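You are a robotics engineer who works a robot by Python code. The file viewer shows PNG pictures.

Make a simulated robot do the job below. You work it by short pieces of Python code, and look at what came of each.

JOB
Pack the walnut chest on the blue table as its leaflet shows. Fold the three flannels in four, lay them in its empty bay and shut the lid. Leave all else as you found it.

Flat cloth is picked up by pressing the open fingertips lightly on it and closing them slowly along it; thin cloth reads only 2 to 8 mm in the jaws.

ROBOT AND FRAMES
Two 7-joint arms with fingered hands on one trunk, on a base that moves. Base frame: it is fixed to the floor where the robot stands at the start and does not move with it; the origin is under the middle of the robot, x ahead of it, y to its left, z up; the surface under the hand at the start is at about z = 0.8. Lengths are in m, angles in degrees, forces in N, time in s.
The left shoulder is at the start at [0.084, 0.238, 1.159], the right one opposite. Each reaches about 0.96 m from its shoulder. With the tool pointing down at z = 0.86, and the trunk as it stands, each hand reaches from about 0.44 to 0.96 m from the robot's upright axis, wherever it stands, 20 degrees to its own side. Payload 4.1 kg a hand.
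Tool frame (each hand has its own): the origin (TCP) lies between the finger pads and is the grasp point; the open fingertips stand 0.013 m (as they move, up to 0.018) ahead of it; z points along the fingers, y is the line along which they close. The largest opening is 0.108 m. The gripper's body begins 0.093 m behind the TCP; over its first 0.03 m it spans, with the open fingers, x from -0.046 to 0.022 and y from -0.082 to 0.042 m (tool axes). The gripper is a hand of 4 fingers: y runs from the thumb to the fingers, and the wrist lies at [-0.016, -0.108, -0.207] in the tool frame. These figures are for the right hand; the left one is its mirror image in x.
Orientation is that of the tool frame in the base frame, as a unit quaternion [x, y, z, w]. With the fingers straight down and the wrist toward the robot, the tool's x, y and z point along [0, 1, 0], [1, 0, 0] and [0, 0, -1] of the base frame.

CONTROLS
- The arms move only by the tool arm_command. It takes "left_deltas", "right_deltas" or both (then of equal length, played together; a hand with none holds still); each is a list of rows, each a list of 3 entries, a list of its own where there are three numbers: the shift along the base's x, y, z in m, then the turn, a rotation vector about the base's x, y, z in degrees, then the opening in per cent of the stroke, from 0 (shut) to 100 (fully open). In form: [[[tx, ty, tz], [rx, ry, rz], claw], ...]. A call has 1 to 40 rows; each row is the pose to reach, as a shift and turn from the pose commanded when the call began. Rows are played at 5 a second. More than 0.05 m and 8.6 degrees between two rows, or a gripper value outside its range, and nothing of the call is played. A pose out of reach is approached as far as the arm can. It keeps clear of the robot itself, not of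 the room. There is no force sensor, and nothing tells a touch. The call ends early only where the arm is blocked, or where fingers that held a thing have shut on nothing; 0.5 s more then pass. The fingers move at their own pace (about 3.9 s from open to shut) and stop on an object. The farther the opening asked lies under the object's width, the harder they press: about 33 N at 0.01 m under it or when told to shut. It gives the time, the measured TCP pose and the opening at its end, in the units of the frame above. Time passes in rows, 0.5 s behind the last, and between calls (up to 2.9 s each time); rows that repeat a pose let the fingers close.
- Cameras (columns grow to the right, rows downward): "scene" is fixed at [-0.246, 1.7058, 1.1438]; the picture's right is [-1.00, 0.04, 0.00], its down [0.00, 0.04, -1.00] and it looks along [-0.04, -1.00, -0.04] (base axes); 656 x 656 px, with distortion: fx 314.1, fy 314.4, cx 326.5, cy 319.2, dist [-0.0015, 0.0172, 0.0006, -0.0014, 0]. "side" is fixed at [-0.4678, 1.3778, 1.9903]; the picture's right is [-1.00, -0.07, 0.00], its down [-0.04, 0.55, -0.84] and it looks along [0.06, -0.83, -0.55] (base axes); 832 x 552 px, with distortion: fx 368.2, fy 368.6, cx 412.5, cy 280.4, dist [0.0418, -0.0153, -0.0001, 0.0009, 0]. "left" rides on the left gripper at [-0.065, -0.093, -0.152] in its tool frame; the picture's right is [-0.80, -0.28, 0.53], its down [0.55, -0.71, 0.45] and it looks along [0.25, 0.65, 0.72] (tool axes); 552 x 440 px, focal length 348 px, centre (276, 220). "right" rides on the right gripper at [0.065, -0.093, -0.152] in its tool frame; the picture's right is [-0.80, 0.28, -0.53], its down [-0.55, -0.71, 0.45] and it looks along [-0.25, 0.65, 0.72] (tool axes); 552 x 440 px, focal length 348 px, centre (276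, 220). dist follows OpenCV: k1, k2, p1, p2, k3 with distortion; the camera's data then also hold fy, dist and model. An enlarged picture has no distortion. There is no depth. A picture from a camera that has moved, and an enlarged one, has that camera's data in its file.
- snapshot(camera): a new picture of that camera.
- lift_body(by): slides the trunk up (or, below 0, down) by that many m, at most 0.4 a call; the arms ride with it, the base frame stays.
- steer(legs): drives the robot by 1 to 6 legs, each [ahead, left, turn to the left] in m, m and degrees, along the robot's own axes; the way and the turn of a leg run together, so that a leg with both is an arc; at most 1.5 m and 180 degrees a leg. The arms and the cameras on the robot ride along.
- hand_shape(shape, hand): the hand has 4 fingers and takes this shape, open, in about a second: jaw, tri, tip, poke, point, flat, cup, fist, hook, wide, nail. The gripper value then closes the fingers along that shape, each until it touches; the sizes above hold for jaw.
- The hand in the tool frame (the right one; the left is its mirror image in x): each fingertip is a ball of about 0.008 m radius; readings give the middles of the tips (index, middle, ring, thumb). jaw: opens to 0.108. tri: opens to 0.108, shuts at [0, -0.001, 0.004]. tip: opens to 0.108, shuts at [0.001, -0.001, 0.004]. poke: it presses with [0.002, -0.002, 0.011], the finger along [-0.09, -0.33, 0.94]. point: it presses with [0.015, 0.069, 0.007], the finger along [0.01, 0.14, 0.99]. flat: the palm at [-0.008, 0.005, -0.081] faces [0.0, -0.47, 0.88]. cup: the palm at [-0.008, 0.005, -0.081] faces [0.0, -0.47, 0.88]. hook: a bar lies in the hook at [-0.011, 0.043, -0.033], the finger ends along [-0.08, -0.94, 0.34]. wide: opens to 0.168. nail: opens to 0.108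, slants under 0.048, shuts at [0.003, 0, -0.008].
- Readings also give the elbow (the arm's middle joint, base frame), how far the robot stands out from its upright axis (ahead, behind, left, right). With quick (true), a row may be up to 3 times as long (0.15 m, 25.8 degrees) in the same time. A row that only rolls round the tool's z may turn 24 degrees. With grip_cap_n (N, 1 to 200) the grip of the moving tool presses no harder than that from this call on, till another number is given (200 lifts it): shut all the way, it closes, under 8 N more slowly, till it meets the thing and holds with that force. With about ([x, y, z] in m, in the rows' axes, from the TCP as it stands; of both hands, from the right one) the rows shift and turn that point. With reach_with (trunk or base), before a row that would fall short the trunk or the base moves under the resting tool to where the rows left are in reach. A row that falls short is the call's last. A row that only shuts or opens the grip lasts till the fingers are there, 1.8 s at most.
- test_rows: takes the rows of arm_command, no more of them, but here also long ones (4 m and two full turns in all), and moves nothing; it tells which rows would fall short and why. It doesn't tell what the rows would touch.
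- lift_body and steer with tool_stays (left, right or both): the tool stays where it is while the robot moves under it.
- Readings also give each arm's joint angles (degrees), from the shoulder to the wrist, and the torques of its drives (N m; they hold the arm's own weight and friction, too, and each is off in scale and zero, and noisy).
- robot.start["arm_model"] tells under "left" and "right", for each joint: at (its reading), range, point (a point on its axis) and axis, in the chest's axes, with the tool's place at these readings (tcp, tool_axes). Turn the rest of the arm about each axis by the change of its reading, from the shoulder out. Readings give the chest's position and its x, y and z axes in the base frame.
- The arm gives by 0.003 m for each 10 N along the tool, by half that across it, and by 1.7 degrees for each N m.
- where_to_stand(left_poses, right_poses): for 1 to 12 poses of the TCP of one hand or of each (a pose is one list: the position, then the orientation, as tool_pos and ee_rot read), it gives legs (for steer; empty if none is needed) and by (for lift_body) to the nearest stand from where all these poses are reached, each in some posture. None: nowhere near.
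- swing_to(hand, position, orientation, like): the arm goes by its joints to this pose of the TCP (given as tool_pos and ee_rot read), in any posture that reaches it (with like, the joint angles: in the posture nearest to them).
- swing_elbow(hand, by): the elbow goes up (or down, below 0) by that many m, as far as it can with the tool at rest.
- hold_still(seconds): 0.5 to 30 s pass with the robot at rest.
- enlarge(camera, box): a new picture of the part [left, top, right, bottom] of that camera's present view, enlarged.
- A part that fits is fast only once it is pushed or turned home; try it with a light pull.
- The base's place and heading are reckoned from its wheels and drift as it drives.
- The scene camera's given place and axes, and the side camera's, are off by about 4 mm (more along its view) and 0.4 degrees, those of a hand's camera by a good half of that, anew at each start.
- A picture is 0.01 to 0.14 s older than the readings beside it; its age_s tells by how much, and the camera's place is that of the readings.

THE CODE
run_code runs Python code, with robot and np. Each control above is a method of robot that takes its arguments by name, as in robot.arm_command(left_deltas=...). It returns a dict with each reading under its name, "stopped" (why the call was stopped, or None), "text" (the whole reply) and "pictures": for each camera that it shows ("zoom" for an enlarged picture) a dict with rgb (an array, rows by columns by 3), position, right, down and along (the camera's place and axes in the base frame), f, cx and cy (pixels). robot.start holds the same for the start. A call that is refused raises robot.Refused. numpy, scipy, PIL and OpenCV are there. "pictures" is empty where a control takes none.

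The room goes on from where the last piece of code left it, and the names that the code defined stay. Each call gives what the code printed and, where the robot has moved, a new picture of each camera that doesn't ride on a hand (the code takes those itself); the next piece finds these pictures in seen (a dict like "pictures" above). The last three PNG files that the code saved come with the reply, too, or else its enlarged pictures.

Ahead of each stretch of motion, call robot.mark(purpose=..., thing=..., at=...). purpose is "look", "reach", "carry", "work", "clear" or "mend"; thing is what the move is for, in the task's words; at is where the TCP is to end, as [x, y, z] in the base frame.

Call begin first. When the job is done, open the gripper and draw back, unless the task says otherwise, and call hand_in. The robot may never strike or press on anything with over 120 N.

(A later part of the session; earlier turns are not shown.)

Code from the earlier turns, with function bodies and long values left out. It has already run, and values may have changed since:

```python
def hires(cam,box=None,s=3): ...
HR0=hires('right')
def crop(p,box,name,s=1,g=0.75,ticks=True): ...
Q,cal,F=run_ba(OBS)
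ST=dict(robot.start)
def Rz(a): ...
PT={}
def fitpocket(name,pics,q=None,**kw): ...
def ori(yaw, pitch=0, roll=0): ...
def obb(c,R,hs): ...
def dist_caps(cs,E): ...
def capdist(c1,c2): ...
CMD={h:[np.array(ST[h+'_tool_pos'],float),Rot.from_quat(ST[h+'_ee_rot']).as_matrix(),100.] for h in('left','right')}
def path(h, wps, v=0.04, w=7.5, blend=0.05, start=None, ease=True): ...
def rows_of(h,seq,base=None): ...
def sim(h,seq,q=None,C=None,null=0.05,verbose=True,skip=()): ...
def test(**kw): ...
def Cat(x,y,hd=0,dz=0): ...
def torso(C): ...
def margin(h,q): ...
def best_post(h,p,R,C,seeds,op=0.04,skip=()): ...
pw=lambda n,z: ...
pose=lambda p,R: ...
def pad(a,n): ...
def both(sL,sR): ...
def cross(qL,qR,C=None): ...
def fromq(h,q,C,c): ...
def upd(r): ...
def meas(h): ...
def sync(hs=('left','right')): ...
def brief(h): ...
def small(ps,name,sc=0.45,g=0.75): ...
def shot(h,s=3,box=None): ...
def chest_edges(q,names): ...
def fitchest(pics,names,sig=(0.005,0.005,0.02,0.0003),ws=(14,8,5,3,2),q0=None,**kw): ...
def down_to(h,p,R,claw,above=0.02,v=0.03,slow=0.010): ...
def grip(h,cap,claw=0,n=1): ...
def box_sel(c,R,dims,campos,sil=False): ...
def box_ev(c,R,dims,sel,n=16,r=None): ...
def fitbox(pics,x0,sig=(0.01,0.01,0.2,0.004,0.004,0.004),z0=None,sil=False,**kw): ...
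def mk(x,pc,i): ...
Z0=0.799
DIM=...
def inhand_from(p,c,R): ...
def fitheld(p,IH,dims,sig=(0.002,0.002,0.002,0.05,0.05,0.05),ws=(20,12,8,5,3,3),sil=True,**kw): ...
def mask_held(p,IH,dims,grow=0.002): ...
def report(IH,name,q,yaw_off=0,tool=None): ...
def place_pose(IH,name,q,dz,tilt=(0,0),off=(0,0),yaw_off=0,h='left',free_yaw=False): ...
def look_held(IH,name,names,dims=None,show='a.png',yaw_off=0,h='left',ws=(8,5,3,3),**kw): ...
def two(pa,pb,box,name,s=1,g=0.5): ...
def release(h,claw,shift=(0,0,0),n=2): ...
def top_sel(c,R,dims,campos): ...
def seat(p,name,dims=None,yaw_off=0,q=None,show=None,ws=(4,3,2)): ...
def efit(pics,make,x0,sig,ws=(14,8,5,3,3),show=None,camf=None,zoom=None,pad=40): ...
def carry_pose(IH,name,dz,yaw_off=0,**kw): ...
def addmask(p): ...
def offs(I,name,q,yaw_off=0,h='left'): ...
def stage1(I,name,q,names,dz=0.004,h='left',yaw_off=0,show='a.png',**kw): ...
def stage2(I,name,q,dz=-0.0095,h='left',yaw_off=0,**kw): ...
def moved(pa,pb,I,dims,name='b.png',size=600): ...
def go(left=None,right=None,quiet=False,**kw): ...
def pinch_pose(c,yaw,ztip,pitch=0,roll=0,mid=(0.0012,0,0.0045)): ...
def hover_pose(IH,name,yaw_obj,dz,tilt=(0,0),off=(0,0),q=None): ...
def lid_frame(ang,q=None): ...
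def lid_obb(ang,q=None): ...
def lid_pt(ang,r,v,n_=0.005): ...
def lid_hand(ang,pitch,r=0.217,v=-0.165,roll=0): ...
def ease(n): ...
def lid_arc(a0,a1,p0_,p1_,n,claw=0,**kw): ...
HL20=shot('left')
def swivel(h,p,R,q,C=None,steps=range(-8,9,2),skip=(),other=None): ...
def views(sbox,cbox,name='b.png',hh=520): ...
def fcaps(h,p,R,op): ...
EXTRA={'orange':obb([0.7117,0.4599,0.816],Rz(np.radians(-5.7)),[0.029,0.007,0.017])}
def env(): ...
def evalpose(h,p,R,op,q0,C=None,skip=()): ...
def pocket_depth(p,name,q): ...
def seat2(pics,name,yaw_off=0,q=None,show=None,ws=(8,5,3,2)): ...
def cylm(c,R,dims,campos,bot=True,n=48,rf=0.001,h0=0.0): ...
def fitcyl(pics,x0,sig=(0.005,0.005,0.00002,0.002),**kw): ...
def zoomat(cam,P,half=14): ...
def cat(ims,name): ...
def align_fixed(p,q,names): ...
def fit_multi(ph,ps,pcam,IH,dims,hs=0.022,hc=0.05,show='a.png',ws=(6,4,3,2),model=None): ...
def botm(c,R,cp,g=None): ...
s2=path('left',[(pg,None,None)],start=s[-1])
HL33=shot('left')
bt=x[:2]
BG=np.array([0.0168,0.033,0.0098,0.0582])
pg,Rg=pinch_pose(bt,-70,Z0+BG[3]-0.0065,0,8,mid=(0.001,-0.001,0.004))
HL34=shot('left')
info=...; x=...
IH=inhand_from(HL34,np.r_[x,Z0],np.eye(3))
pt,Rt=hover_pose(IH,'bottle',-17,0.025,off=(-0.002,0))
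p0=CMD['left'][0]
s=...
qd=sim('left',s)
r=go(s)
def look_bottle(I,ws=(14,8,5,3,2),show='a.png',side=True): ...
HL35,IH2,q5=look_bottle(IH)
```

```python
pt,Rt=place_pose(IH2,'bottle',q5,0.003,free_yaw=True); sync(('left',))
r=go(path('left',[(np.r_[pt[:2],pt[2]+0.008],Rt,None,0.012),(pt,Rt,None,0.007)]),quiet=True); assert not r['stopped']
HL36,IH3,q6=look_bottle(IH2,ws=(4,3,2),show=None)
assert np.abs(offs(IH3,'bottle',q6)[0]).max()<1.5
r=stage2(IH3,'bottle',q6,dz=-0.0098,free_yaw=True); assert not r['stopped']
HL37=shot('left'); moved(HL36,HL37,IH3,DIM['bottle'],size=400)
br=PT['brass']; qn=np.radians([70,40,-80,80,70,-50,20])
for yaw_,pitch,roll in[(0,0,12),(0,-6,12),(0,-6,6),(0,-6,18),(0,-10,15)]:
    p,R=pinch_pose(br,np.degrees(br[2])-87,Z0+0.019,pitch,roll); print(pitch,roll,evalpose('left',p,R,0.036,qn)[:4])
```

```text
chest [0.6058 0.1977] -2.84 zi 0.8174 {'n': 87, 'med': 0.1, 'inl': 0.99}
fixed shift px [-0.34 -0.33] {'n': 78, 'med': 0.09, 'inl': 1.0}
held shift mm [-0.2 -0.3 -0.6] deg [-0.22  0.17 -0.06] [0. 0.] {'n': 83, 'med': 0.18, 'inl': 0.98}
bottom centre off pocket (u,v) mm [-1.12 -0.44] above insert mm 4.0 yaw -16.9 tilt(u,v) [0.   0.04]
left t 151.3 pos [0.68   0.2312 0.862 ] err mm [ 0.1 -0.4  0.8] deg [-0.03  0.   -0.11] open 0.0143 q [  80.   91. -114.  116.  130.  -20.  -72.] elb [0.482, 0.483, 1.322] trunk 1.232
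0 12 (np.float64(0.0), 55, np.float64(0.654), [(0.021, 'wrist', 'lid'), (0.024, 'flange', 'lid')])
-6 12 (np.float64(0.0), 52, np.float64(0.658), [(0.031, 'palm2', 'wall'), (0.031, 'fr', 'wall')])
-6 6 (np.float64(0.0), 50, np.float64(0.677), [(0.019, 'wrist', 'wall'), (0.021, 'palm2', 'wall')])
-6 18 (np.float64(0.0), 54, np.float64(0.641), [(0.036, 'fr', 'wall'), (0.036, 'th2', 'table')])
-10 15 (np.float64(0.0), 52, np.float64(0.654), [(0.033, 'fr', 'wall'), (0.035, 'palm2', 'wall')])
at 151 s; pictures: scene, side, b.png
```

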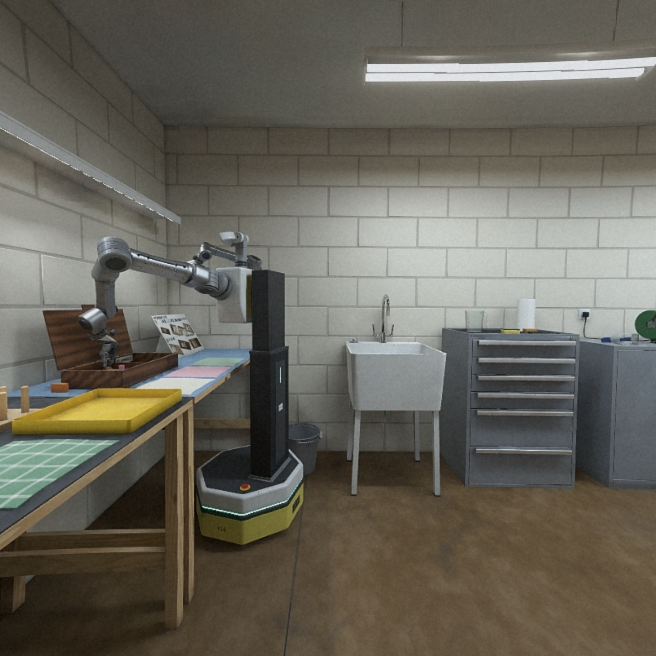

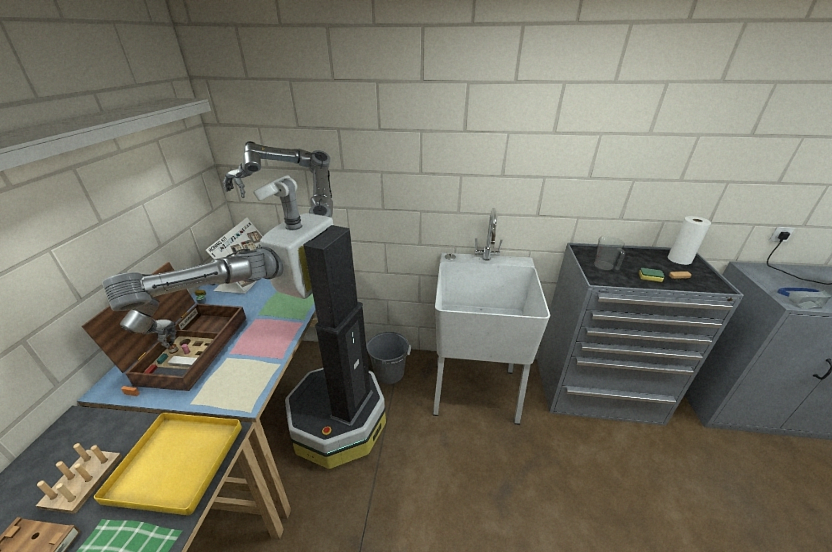

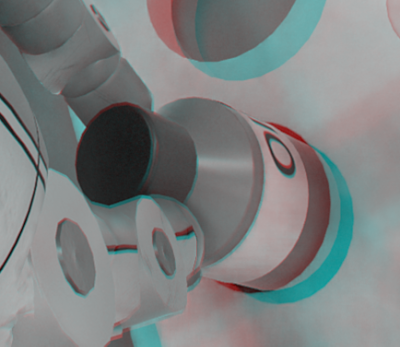

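```python
p0,R0,_=CMD['left']
robot.mark(purpose='clear',thing='oil bottle',at=(p0+[-0.02,-0.01,0.08]).tolist())
s=release('left',30,(0,0,0),3); s+=path('left',[(p0+[-0.002,0,0.03],None,32,0.012),(p0+[-0.02,-0.01,0.08],None,34,0.03)],start=s[-1])
r=go(s,quiet=True); assert not r['stopped']
HL38=shot('left'); crop(HL38,[600,500,1656,1320],'a.png',0.45)
EXTRA={'orange':EXTRA['orange'],'wax':obb([0.7715,-0.149,0.814],np.eye(3),[0.02,0.02,0.016])}
pg,Rg=pinch_pose(br,np.degrees(br[2])-87,Z0+0.020,-5,15); sync(('left',))
s=path('left',[([0.655,0.0,0.945],Rg,36),([0.67,-0.135,0.935],Rg,36),([0.745,-0.195,0.905],Rg,36,0.03),(pg+[-0.008,0,0.045],Rg,36,0.025)])
s2=path('left',[(pg,None,None,0.015)],start=s[-1]); qd=sim('left',s+s2); print(min(margin('left',q) for q in qd),cross(qd,[np.radians(ST['right_joint angles'])]*len(qd)))
r=robot.test_rows(left_deltas=rows_of('left',s+s2)); print(r['text'].split('\n')[0])
```

```text
left 24 rows ikerr 0.0 q [ 71.  31. -87.  75.  73. -34. -12.] elbow [0.61 0.16 1.15] {'lid': (0.032, 'wrist', 15), 'wall': (0.034, 'fr', 23), 'table': (0.008, 'fi', 23), 'leaf': (0.013, 'palm1', 13), 'wax': (0.012, 'th', 23)}
10.163786910091435 (np.float64(0.35359380707302984), 'upper', 'upper', 0)
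every row is in reach
at 155 s; pictures: scene, side, a.png
```

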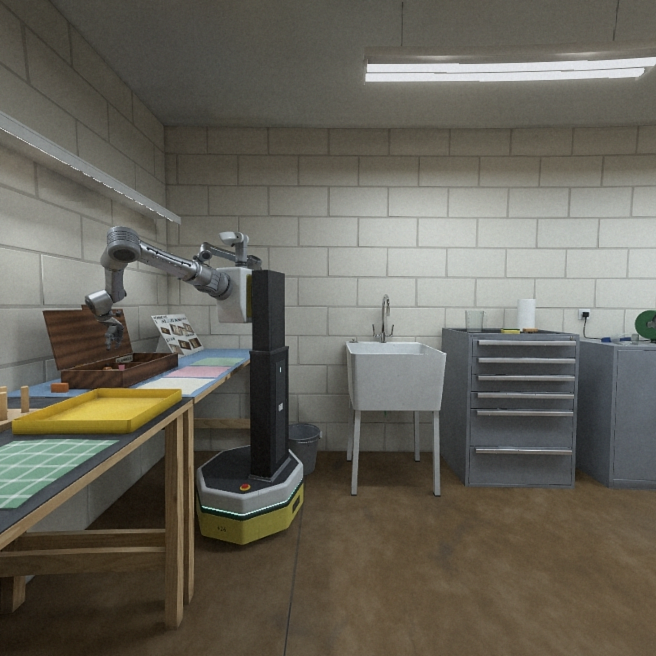

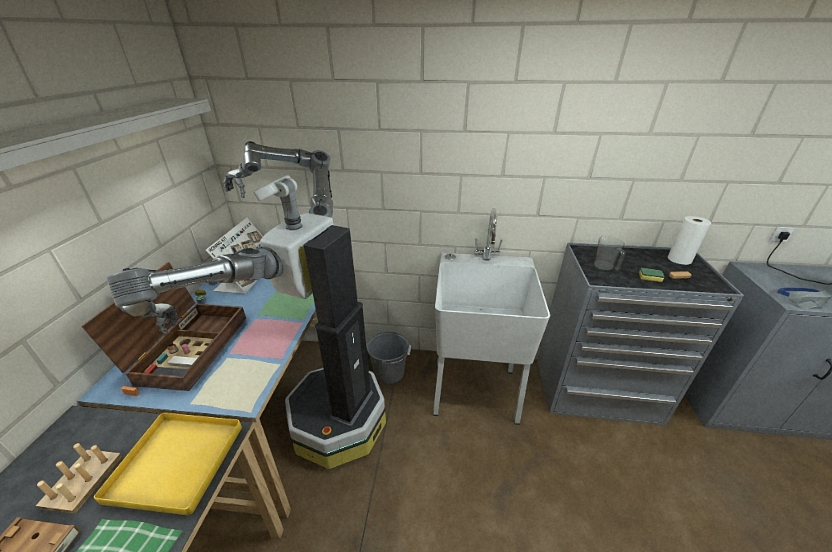

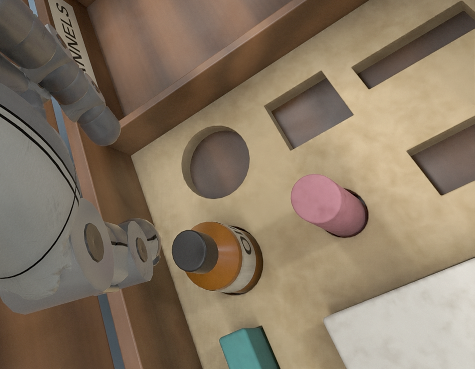

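```python
s=path('left',[([0.655,0.0,0.945],Rg,36),([0.675,-0.125,0.935],Rg,36),([0.755,-0.186,0.90],Rg,36,0.03),(pg+[-0.008,0,0.045],Rg,36,0.025)])
qd=sim('left',s)
robot.mark(purpose='reach',thing='brass block',at=pg.tolist())
r=go(s); assert not r['stopped']
HL39=shot('left'); b2=fitbox([HL39],list(br[:3])+list(DIM['brass']),sig=(0.005,0.005,0.05,0.00002,0.00002,0.001),sil=True,ws=(20,12,8,5,3),show='a.png',zoom=400)
g2=fitbox([HL39],list(PT['grey'][:3])+list(DIM['grey']),sig=(0.005,0.005,0.05,0.00002,0.00002,0.001),sil=True,ws=(20,12,8,5,3))
small([HL39],'b.png',0.4)
```

```text
left 17 rows ikerr 0.0 q [ 77.  35. -91.  81.  74. -34.  -7.] elbow [0.62 0.17 1.19] {'lid': (0.026, 'wrist', 13), 'leaf': (0.024, 'palm1', 12), 'wax': (0.034, 'th', 16)}
left t 159.3 pos [ 0.8024 -0.2085  0.8681] err mm [0.9 0.4 0.1] deg [ 0.12  0.14 -0.34] open 0.039 q [  88.   35. -109.   83.   80.  -21.    0.] elb [0.626, 0.152, 1.253] trunk 1.232
xy [ 0.811  -0.2089] yaw -3.89 dims [0.05   0.022  0.0257] {'n': 65, 'med': 0.3, 'inl': 0.98}
xy [ 0.8026 -0.3195] yaw -17.94 dims [0.036 0.03  0.03 ] {'n': 86, 'med': 0.16, 'inl': 0.98}
at 159 s; pictures: scene, side, a.png, b.png
```

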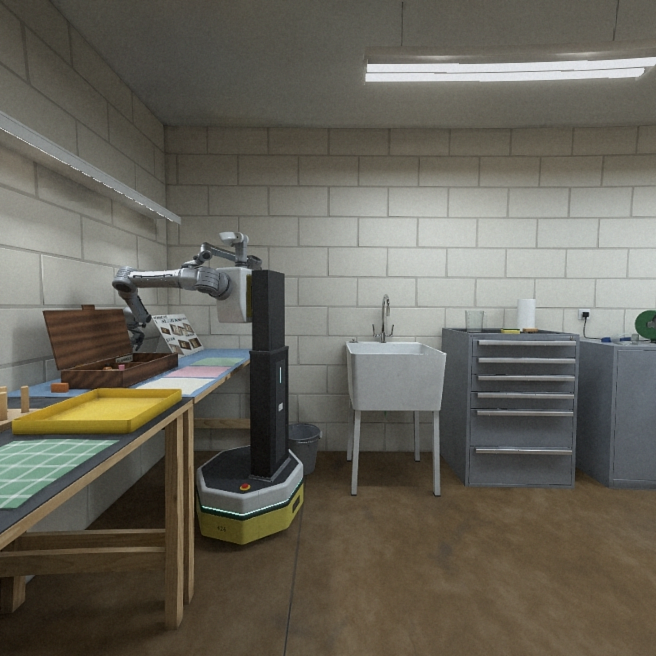

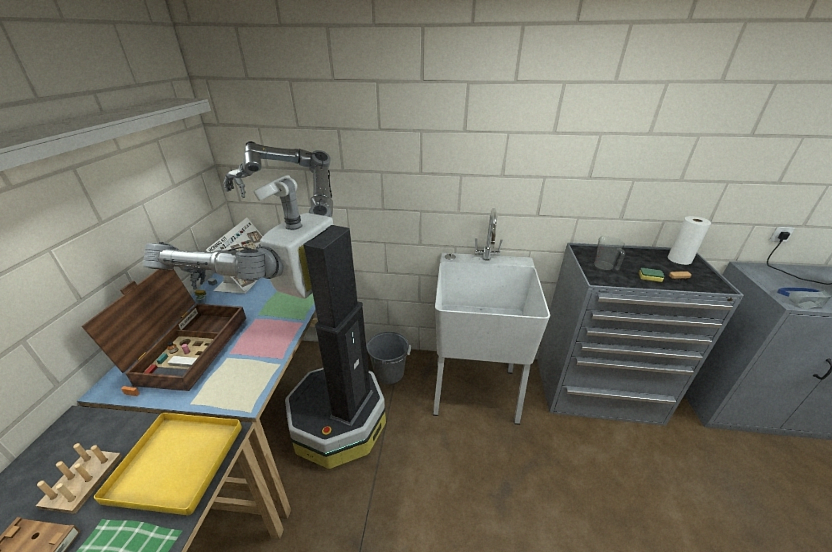

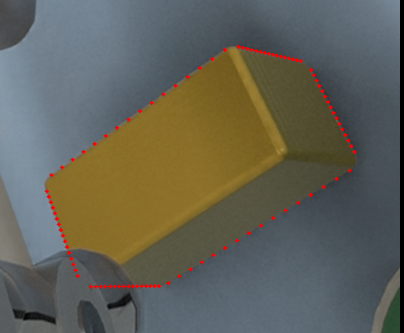

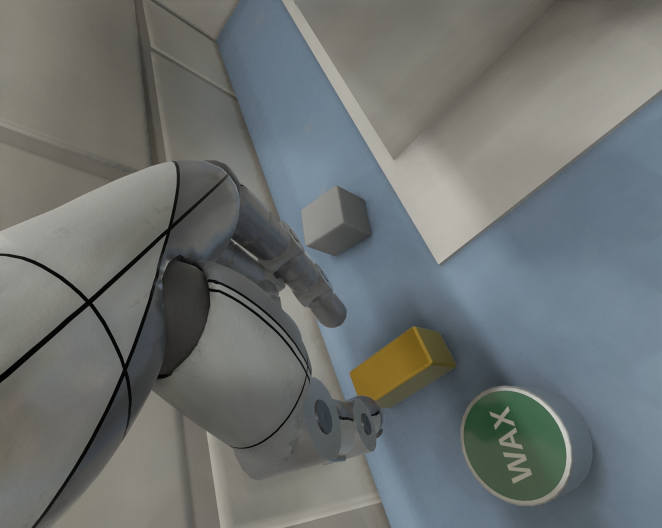

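```python
DIM['brass']=(0.05,0.022,0.026); PT['grey']=g2
wx=fitcyl([HL39],[0.7713,-0.1493,0.022,0.03],sig=(0.005,0.005,0.0003,0.002),ws=(20,12,8,5,3)); PT['wax']=wx
pg,Rg=pinch_pose(b2,np.degrees(b2[2])-88,Z0+0.0203,-4,14,mid=(0.0006,-0.0015,0.004))
r=go(down_to('left',pg,Rg,34,v=0.02),quiet=True); assert not r['stopped']
r=grip('left',12); print(ST['left_fingertips'])
HL40=shot('left'); b3=fitbox([HL40],list(b2[:3])+list(DIM['brass']),sig=(0.005,0.005,0.05,0.00002,0.00002,0.001),sil=True,ws=(20,12,8,5,3),show='b.png',zoom=350)
IH=inhand_from(HL40,np.r_[b3[:2],Z0],Rz(b3[2]))
pt,Rt=hover_pose(IH,'brass',0,0.025,off=(0.002,0)); sync(('left',)); p0=CMD['left'][0]
robot.mark(purpose='carry',thing='brass block',at=(pt-[0,0,0.034]).tolist())
s=path('left',[(p0+[-0.002,0,0.025],None,None,0.012),(p0+[-0.012,0.002,0.055],None,None,0.02),([0.755,-0.186,0.905],None,None,0.03),([0.675,-0.125,0.935],Rt,None,0.03),([0.65,0.03,0.94],Rt,None,0.035),([0.575,0.22,0.925],Rt,None,0.035),(pt,Rt,None,0.02)])
qd=sim('left',s); print(min(margin('left',q) for q in qd))
r=robot.test_rows(left_deltas=rows_of('left',s)); print(r['text'].split('\n')[0]); assert 'every row' in r['text']
r=go(s); assert not r['stopped']
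NBR=['brass','grey','orange','wax']
HL41,IH2,q5=look_held(IH,'brass',NBR,ws=(25,14,8,5,3))
```

```text
xy [ 0.7729 -0.1502] r,h [0.0208 0.0292] {'n': 29, 'med': 0.49, 'inl': 0.83}
left t 162.6 pos [ 0.8091 -0.211   0.822 ] err mm [-0.3 -0.3 -0.9] deg [-0.31  0.04  0.09] open 0.018 q [  83.   31. -108.   76.   84.  -19.   -6.] elb [0.623, 0.142, 1.214] trunk 1.232
[[-0.0003, 0.0155, 0.0038], [0.009, -0.0026, -0.0561], [0.0268, -0.0062, -0.0651], [0.0012, -0.0178, 0.003]]
xy [ 0.8107 -0.2084] yaw -3.84 dims [0.05   0.022  0.0256] {'n': 45, 'med': 0.09, 'inl': 1.0}
left 25 rows ikerr 0.0164 q [ 36. 106. -94. 137.  15.  -6.  17.] elbow [0.38 0.54 1.32] {'front': (0.031, 'fi', 24), 'lid': (0.02, 'wrist', 5), 'wall': (0.034, 'fr', 0), 'table': (0.012, 'fi', 0), 'leaf': (0.025, 'palm1', 6), 'wax': (0.019, 'th2', 0)}
1.1459155902616476
every row is in reach
left t 168.9 pos [0.5454 0.2435 0.8676] err mm [-0.4  0.4  1.2] deg [ 0.19 -0.15  0.23] open 0.0166 q [  46.  106. -105.  135.    2.   -4.   29.] elb [0.384, 0.542, 1.321] trunk 1.234
held shift mm [ 0.3  0.4 -0.2] deg [ 2.11  0.69 -1.79] {'n': 62, 'med': 0.12, 'inl': 1.0}
chest [0.6053 0.1974] -2.95 zi 0.8189 {'n': 26, 'med': 0.2, 'inl': 0.96}
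bottom centre off pocket (u,v) mm [2.32 0.81] above insert mm 26.1 yaw 2.58 tilt(u,v) [-0.84 -1.88]
at 169 s; pictures: scene, side, b.png, a.png
```

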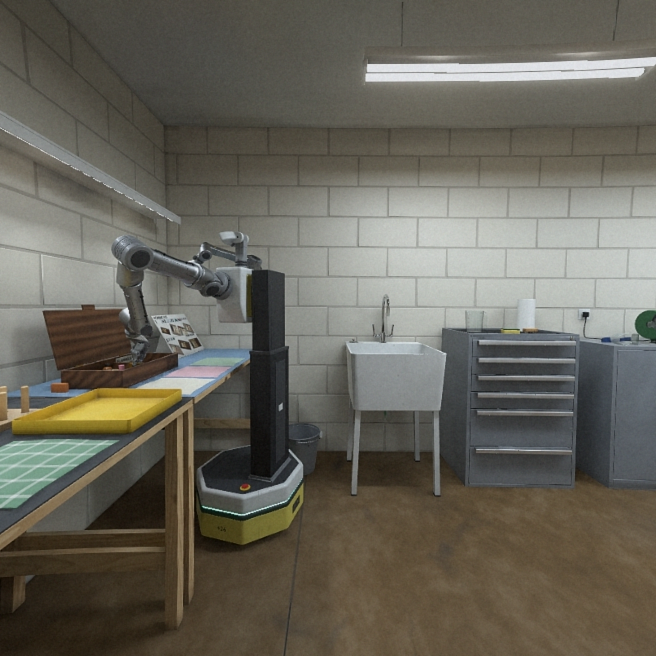

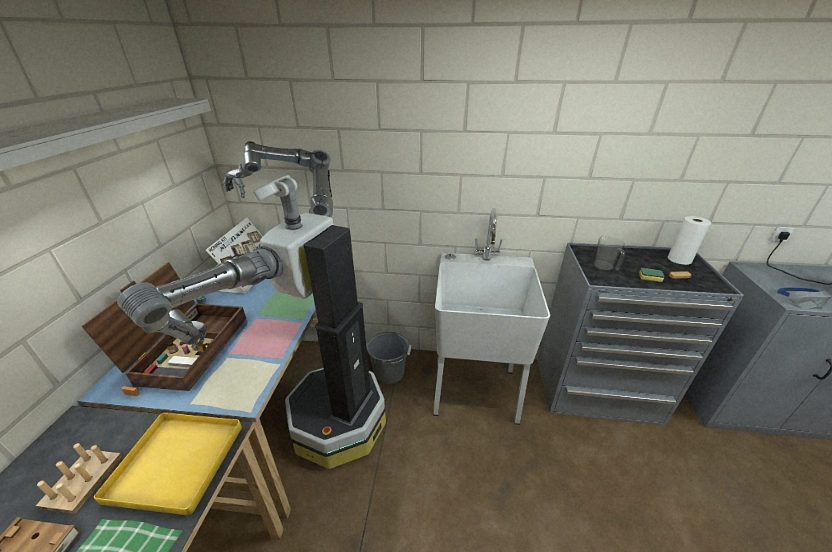

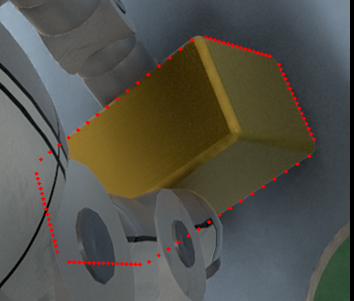

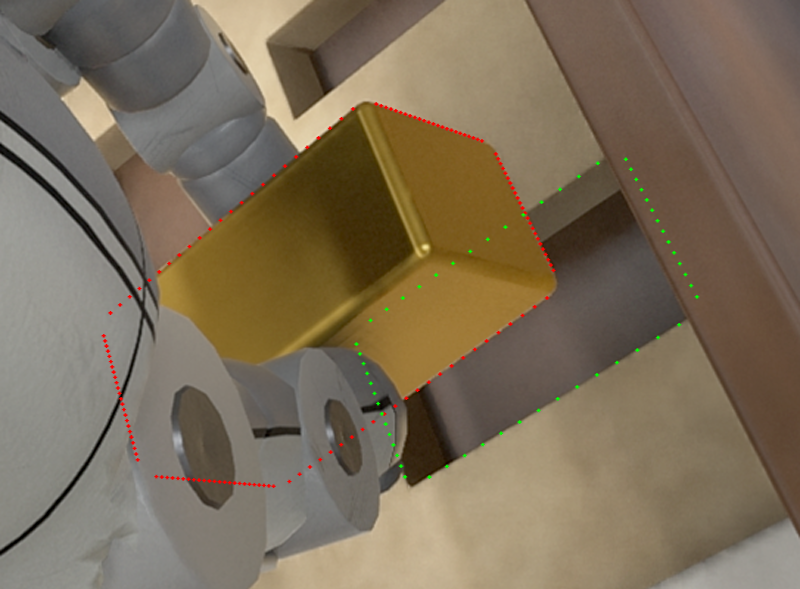

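```python
q5['yaw']=Q['yaw']
HL42,IH3,q6=stage1(IH2,'brass',q5,NBR,dz=0.003,show='a.png')
q6['yaw']=Q['yaw']; o_=offs(IH3,'brass',q6); print(o_); assert np.abs(o_[0]).max()<1.5 and abs(o_[2])<2
r=stage2(IH3,'brass',q6,dz=-0.0085)
HL43=shot('left'); moved(HL42,HL43,IH3,DIM['brass'],size=450); report(IH3,'brass',q6)
```

```text
held shift mm [-0.   0.1  0.2] deg [0.11 0.19 0.25] {'n': 36, 'med': 0.1, 'inl': 0.94}
chest [0.6054 0.1975] -2.84 zi 0.8187 {'n': 23, 'med': 0.17, 'inl': 1.0}
bottom centre off pocket (u,v) mm [ 0.29 -0.42] above insert mm 2.3 yaw 0.09 tilt(u,v) [-0.39 -0.06]
(array([ 0.3351712 , -0.35509131]), np.float64(2.2704278942943246), np.float64(0.029038240960986172))
left t 171.9 pos [0.5432 0.2428 0.8349] err mm [-0.  -0.8  1.8] deg [-0.02  0.07 -0.32] open 0.0165 q [ 28. 101. -89. 130.  -1.   0.  29.] elb [0.391, 0.545, 1.289] trunk 1.234
bottom centre off pocket (u,v) mm [-0.02 -0.81] above insert mm -6.7 yaw -0.32 tilt(u,v) [0.07 0.03]
at 172 s; pictures: scene, side, a.png, b.png
```

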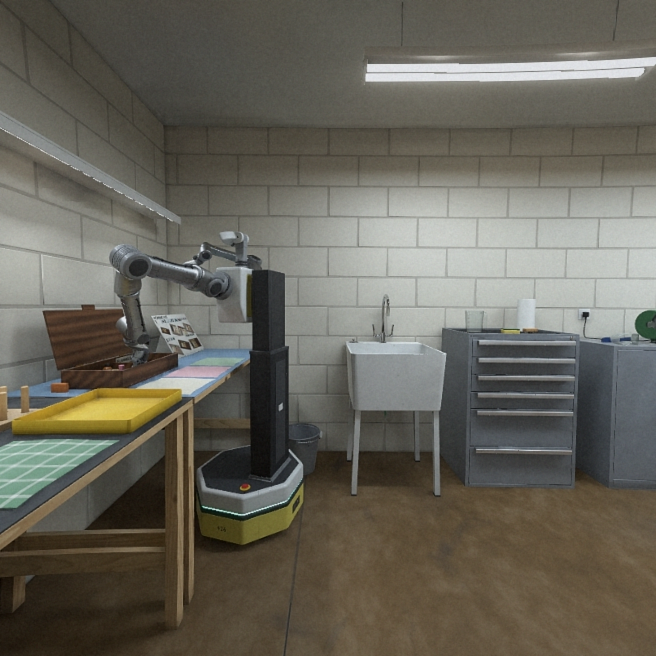

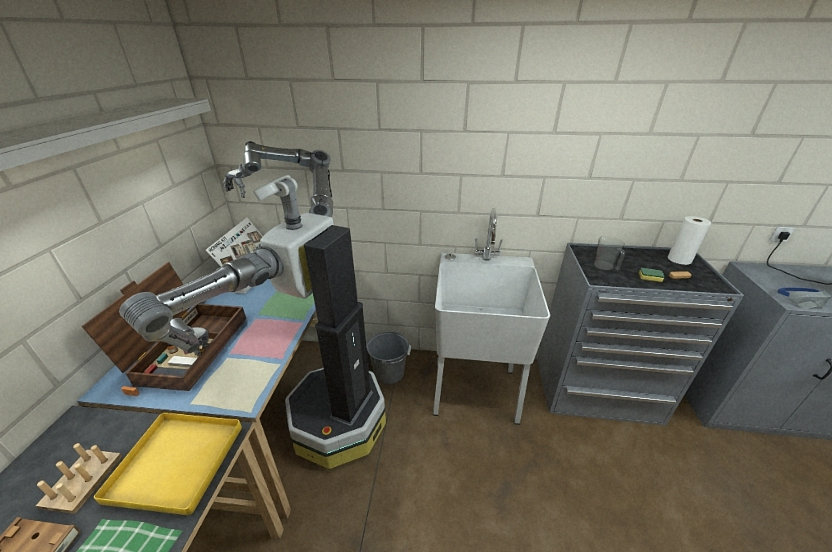

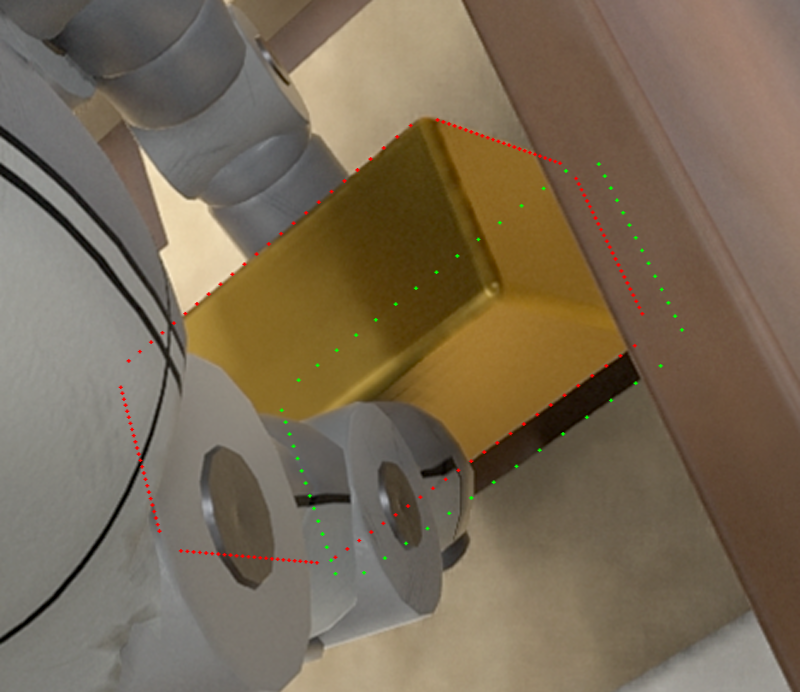

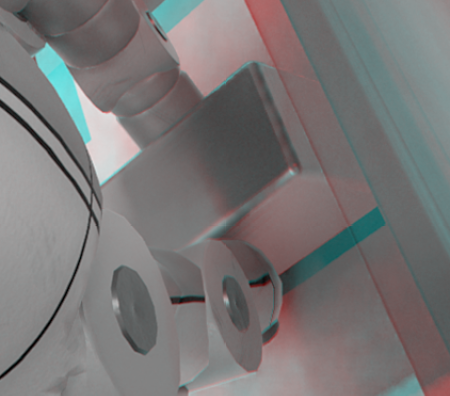

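```python
p0,R0,_=CMD['left']
robot.mark(purpose='clear',thing='brass block',at=(p0+[0.04,-0.01,0.09]).tolist())
s=release('left',27,(0,0,0.0005),3); s+=path('left',[(p0+[0,0,0.03],None,28,0.012),(p0+[0.015,-0.003,0.065],None,34,0.025),(p0+[0.05,-0.01,0.095],None,42,0.03)],start=s[-1])
r=go(s); assert not r['stopped']
HL44=shot('left'); q7=fitchest([HL44],['grey','orange','wax'],sig=(0.003,0.003,0.005,0.001),ws=(8,5,3,2)); x=seat2([HL44],'brass',q=q7); crop(HL44,[700,400,1656,1320],'a.png',0.45)
wx=fitcyl([HL39,HR0,HL20],[0.7713,-0.1493,0.022,0.03],sig=(0.005,0.005,0.00002,0.002),ws=(12,8,5,3),show='b.png',zoom=250,pad=15)
EXTRA={'orange':EXTRA['orange']}
pg,Rg=pinch_pose(wx,-32,Z0+0.0225,3,10); sync(('left',))
s=path('left',[([0.665,0.06,0.94],ori(-60,0,10),55),([0.70,-0.11,0.925],ori(-38,2,10),55),(pg+[-0.008,0,0.05],Rg,55,0.025)])
s2=path('left',[(pg,None,None,0.015)],start=s[-1]); qd=sim('left',s+s2); print(min(margin('left',q) for q in qd))
r=robot.test_rows(left_deltas=rows_of('left',s+s2)); print(r['text'].split('\n')[0])
```

```text
left t 175.2 pos [0.5922 0.2334 0.9279] err mm [-1.  -0.2 -0.2] deg [ 0.1   0.07 -0.42] open 0.0445 q [  73.  107. -117.  122.  -40.   19.   79.] elb [0.386, 0.536, 1.34] trunk 1.233
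chest [0.6056 0.1974] -2.9 zi 0.8184 {'n': 78, 'med': 0.13, 'inl': 1.0}
brass seat off mm [ 0.1  0.7 -0.3] deg [-2.5 -0.9 -1.4] {'n': 41, 'med': 0.1, 'inl': 0.98}
xy [ 0.7724 -0.15  ] r,h [0.022 0.028] {'n': 91, 'med': 0.65, 'inl': 0.76}
left 21 rows ikerr 0.1527 q [  30.    6.   -8.   90. -163.   76.  171.] elbow [0.44 0.14 0.92] {'front': (-0.008, 'elbow', 9), 'div': (0.01, 'elbow', 9), 'lid': (0.011, 'fr', 7), 'table': (0.014, 'th', 20), 'leaf': (0.03, 'palm1', 14)}
1.1459155902616476
left hand would fall short: row 10, 11, 12, 13, 14, 15, 16, 17, 18, 19, 20, 21 (row 10: joint 5, 7 at its end (1 is at the shoulder); short by 0.023 m and 3.0 degrees; another posture of the arm reaches the last pose; with reach_with the robot looks for a place from which the rows are in reach)
at 175 s; pictures: scene, side, a.png, b.png
```

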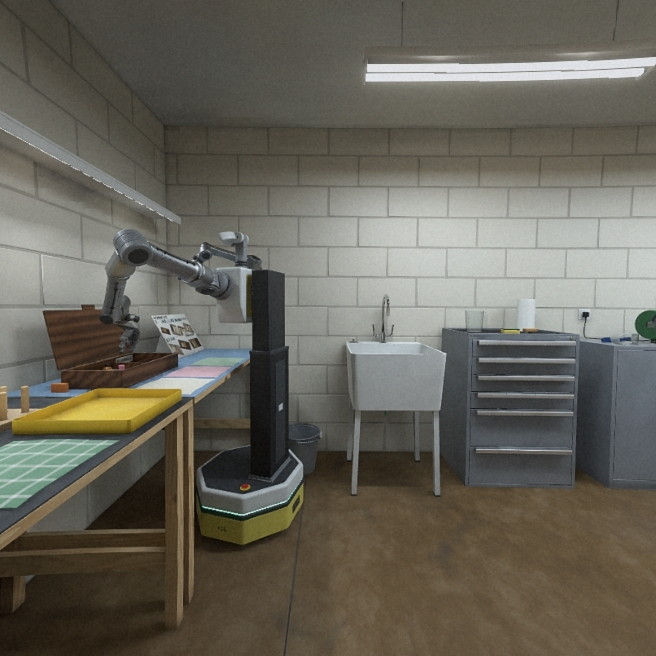

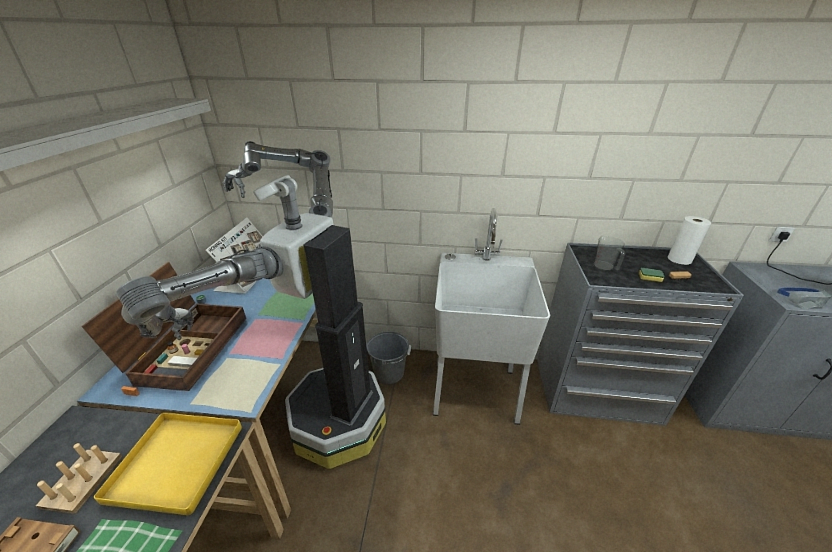

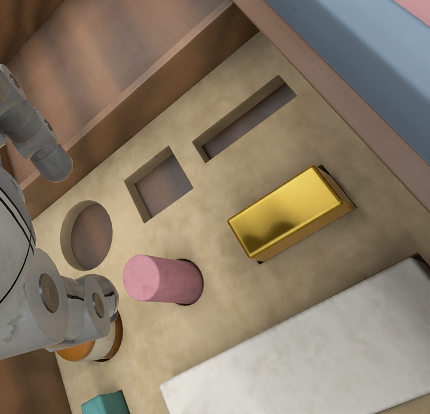

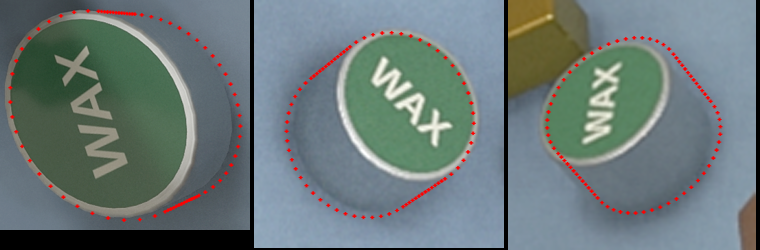

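```python
EXTRA={}
og=PT['orange']; pg,Rg=pinch_pose(og[:2]+[0,0.002],np.degrees(og[2])-89,Z0+0.025,16,8)
s=path('left',[([0.64,0.40,0.945],ori(-93,8,10),34),(pg+[-0.004,0.012,0.07],Rg,27),(pg+[0,0.006,0.04],Rg,26,0.02)])
s2=path('left',[(pg,None,None,0.012)],start=s[-1]); qd=sim('left',s+s2); print(min(margin('left',q) for q in qd))
r=robot.test_rows(left_deltas=rows_of('left',s+s2)); print(r['text'].split('\n')[0])
IHs=(Rg.T@(np.r_[og[:2],Z0]-pg),Rg.T@Rz(og[2])); pt,Rt=hover_pose(IHs,'orange',0,-0.009)
s3=path('left',[(pg+[0,0.01,0.10],None,13),(pt+[0.04,0.03,0.10],Rt,None),(pt,Rt,None)],start=s2[-1]); q3=sim('left',s3,qd[-1])
for q in q3[::2]: print(np.degrees(q).round(0))
```

```text
left 17 rows ikerr 0.0 q [ 32.  81. -92.  46.   5.  81.  30.] elbow [0.45 0.51 1.18] {'back': (0.012, 'fr', 16), 'leftw': (0.003, 'fi2', 16), 'lid': (0.013, 'fr', 15), 'table': (0.012, 'th', 16)}
23.09454053095254
every row is in reach
left 15 rows ikerr 0.0 q [ 19.  96. -78. 124.  12.  17.  20.] elbow [0.39 0.55 1.25] {'back': (0.016, 'fr', 0), 'front': (0.02, 'fi2', 14), 'leftw': (0.008, 'fi', 0), 'div': (0.014, 'fi', 14), 'lid': (0.014, 'fr', 0), 'table': (0.022, 'th', 0)}
[ 32.  83. -91.  48.   4.  81.  31.]
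[ 34.  90. -89.  55.   1.  82.  35.]
[ 34.  99. -85.  73.   0.  72.  38.]
[ 32. 104. -83.  93.   1.  57.  38.]
[ 31. 107. -82. 109.   2.  44.  39.]
[ 30. 107. -81. 121.   3.  31.  38.]
[ 24. 100. -81. 125.   9.  21.  26.]
[ 19.  96. -78. 124.  12.  17.  20.]
at 175 s; pictures: scene, side
```

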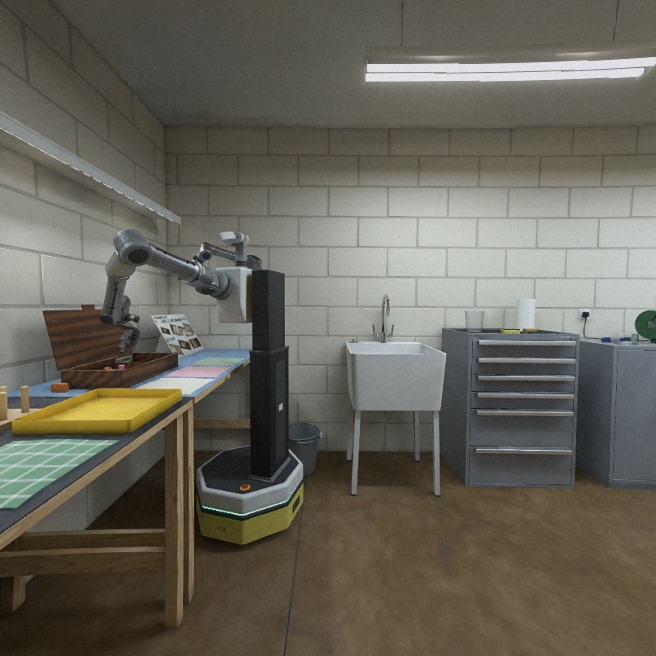

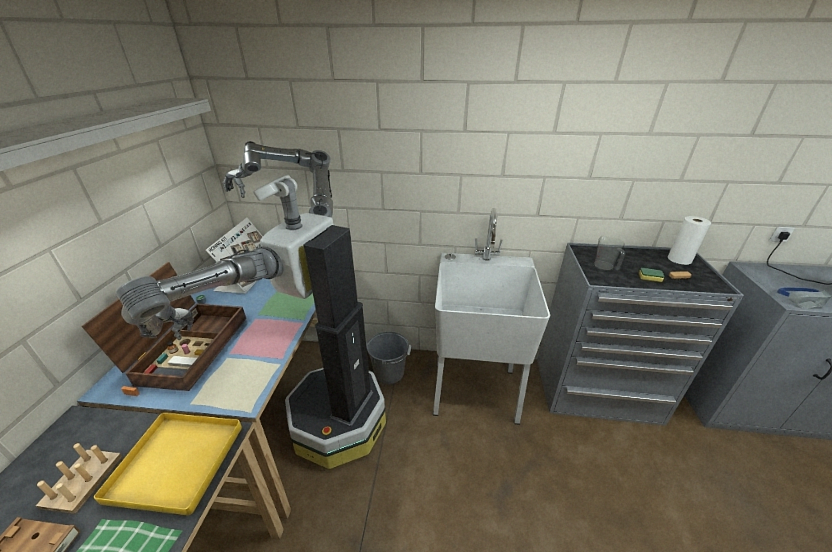

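```python
pg,Rg=pinch_pose(og[:2]+[0,0.002],np.degrees(og[2])-89,Z0+0.025,17,8)
s=path('left',[([0.64,0.40,0.945],ori(-93,8,10),34),(pg+[-0.004,0.012,0.07],Rg,27),(pg+[0,0.006,0.042],Rg,26,0.02)])
robot.mark(purpose='reach',thing='orange block',at=pg.tolist())
r=go(s); assert not r['stopped']; print(ST['left_fingertips'])
HL45=shot('left'); o2=fitbox([HL45],list(og[:3])+list(DIM['orange']),sig=(0.005,0.005,0.05,0.00002,0.00002,0.001),sil=True,ws=(20,12,8,5,3),show='a.png',zoom=400)
small([HL45],'b.png',0.4)
pg,Rg=pinch_pose(o2[:2]+[0,0.0015],np.degrees(o2[2])-89,Z0+0.025,17,8,mid=(0.0006,0,0.004)); sync(('left',)); qd=sim('left',path('left',[(pg,Rg,24,0.012)]))
```

```text
left t 177.9 pos [0.7103 0.4703 0.8695] err mm [ 0.3  1.  -0.6] deg [-0.11  0.13  0.17] open 0.03 q [  52.   86. -123.   54.   19.   83.   24.] elb [0.469, 0.503, 1.236] trunk 1.233
[[-0.002, 0.0225, 0.004], [0.0091, -0.0043, -0.0511], [0.0277, -0.0076, -0.0604], [0.0011, -0.0237, 0.0028]]
xy [0.7116 0.4591] yaw -6.26 dims [0.058  0.014  0.0337] {'n': 60, 'med': 0.08, 'inl': 1.0}
left 6 rows ikerr 0.0 q [  37.   81. -102.   46.   10.   83.   27.] elbow [0.46 0.5  1.18] {'back': (0.011, 'fr', 5), 'leftw': (0.003, 'fi2', 5), 'lid': (0.012, 'fr', 5), 'table': (0.011, 'th', 5)}
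at 178 s; pictures: scene, side, a.png, b.png
```

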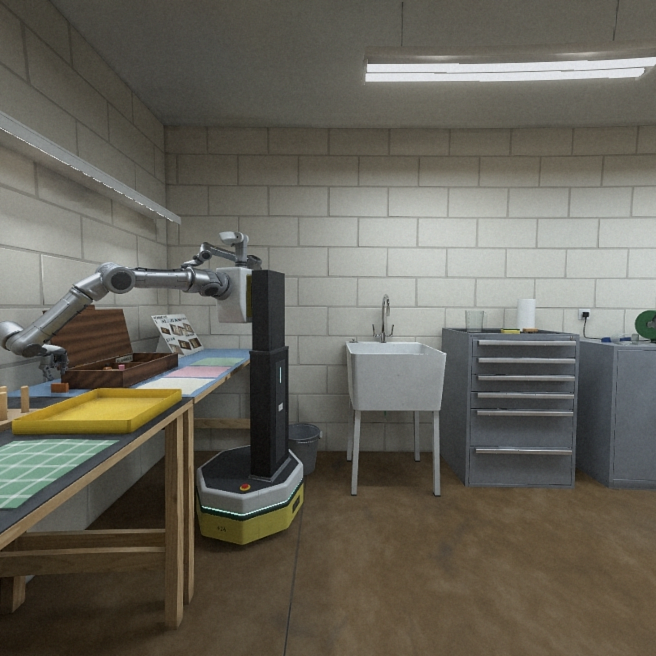

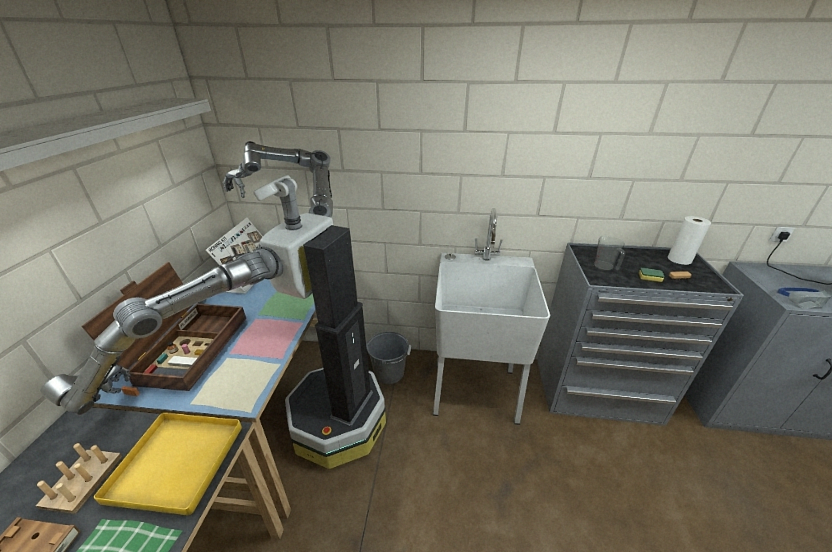

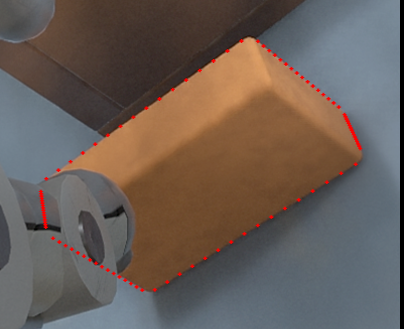

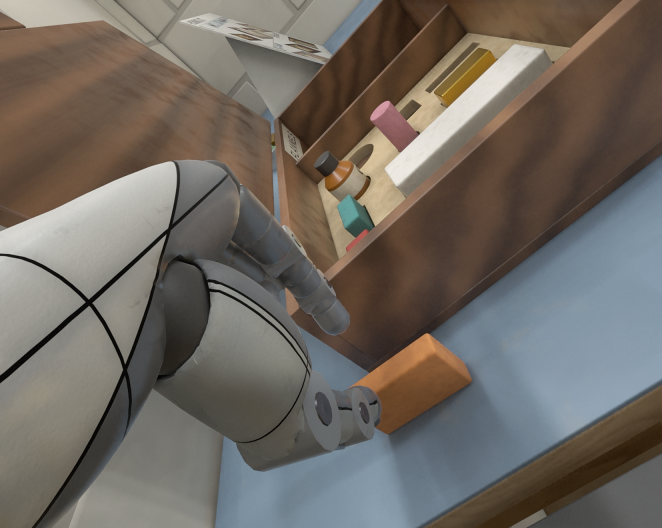

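```python
pg,Rg=pinch_pose(o2[:2]+[0,0.0003],np.degrees(o2[2])-89,Z0+0.025,17,8,mid=(0.0006,0,0.004))
r=go(path('left',[(pg+[0,0.002,0.022],Rg,24,0.012),(pg,Rg,22,0.008)])); assert not r['stopped']
r=grip('left',7); print(ST['left_fingertips'])
HL46=shot('left'); IH0=inhand_from(HL46,np.r_[o2[:2],Z0],Rz(o2[2]))
IH=fitheld(HL46,IH0,DIM['orange'],sig=(0.002,0.003,0.002,0.15,0.03,0.05),ws=(40,25,14,8,5,3),show='a.png',zoom=450)
```

```text
left t 179.8 pos [0.711  0.4605 0.8278] err mm [ 0.4 -0.2  0.1] deg [-0.18  0.3   0.24] open 0.0225 q [  47.   82. -122.   51.   22.   82.   22.] elb [0.479, 0.494, 1.203] trunk 1.233
left t 181.8 pos [0.7116 0.4599 0.8285] err mm [ 1.  -0.8  0.8] deg [-0.18  0.3   0.24] open 0.0097 q [  47.   82. -122.   51.   22.   82.   22.] elb [0.479, 0.494, 1.204] trunk 1.233
[[-0.0012, 0.0117, 0.0041], [0.0111, -0.003, -0.0619], [0.0273, -0.0058, -0.0698], [-0.0003, -0.0144, 0.003]]
held shift mm [ 1.3 -1.  -0.4] deg [-6.3  -0.37  0.56] {'n': 65, 'med': 0.07, 'inl': 1.0}
at 182 s; pictures: scene, side, a.png
```

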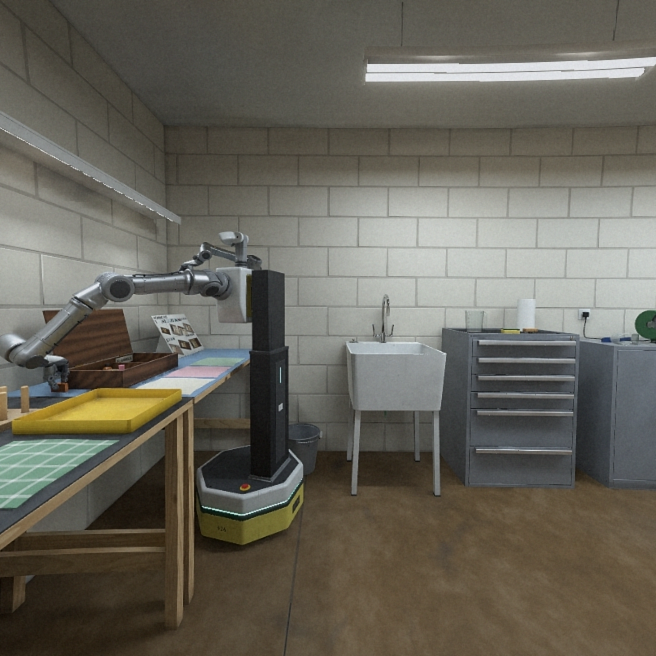

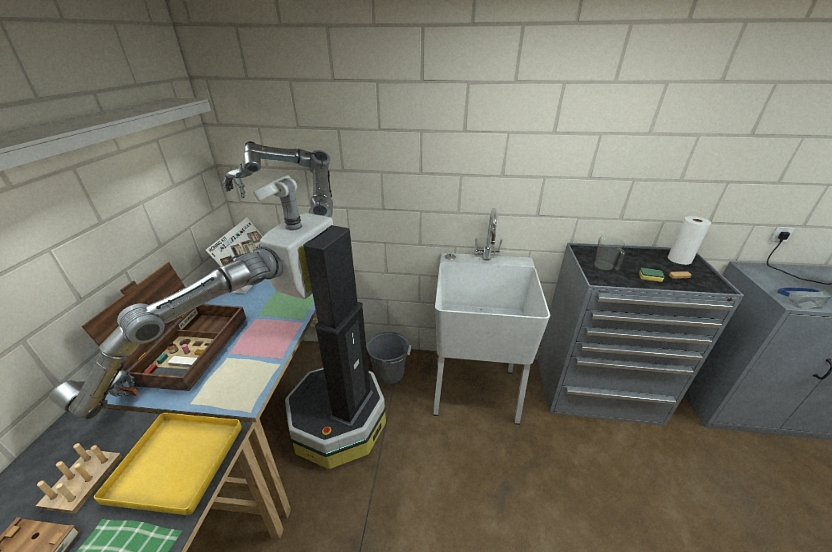

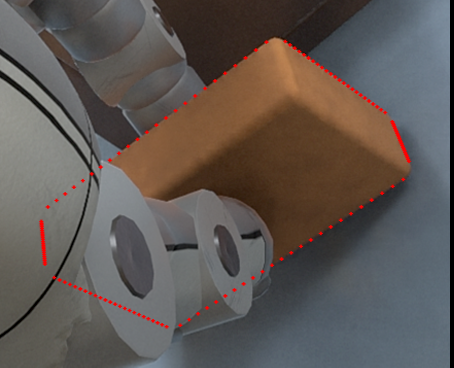

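```python
pt,Rt=hover_pose(IH,'orange',0,0.025,off=(0.004,0)); sync(('left',)); p0=CMD['left'][0]
robot.mark(purpose='carry',thing='orange block',at=(pt-[0,0,0.034]).tolist())
s=path('left',[(p0+[0,0.004,0.025],None,None,0.012),(p0+[-0.015,0.012,0.095],None,None,0.025),([0.64,0.38,0.94],Rt,None,0.035),(np.r_[pt[0]+0.025,pt[1]+0.02,0.93],Rt,None,0.035),(pt,Rt,None,0.02)])
qd=sim('left',s); print(min(margin('left',q) for q in qd))
r=robot.test_rows(left_deltas=rows_of('left',s)); print(r['text'].split('\n')[0]); assert 'every row' in r['text']
r=go(s); assert not r['stopped']
NO=['grey','orange','wax']
HL47,IH2,q5=look_held(IH,'orange',NO,ws=(40,25,14,8,5,3),sig=(0.002,0.003,0.002,0.1,0.05,0.05))
```

```text
left 19 rows ikerr 0.0 q [ 27. 100. -83. 129.   2.  11.  34.] elbow [0.4  0.54 1.28] {'back': (0.01, 'fr', 0), 'front': (0.033, 'fi', 18), 'leftw': (0.006, 'fm', 0), 'div': (0.025, 'fi', 18), 'lid': (0.01, 'fr', 0), 'table': (0.019, 'th', 0)}
15.052318590633876
every row is in reach
left t 186.1 pos [0.5408 0.1889 0.8734] err mm [-0.7  0.4  0.9] deg [-0.08 -0.01 -0.33] open 0.0093 q [  50.  101. -108.  134.   24.    9.   12.] elb [0.408, 0.535, 1.304] trunk 1.234
held shift mm [ 0.  -0.3 -0.2] deg [-1.32  0.1   0.06] {'n': 63, 'med': 0.07, 'inl': 1.0}
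chest [0.6054 0.1973] -2.94 zi 0.819 {'n': 36, 'med': 0.16, 'inl': 1.0}
bottom centre off pocket (u,v) mm [3.64 0.26] above insert mm 25.5 yaw -0.39 tilt(u,v) [-0.16  1.37]
at 186 s; pictures: scene, side, a.png
```

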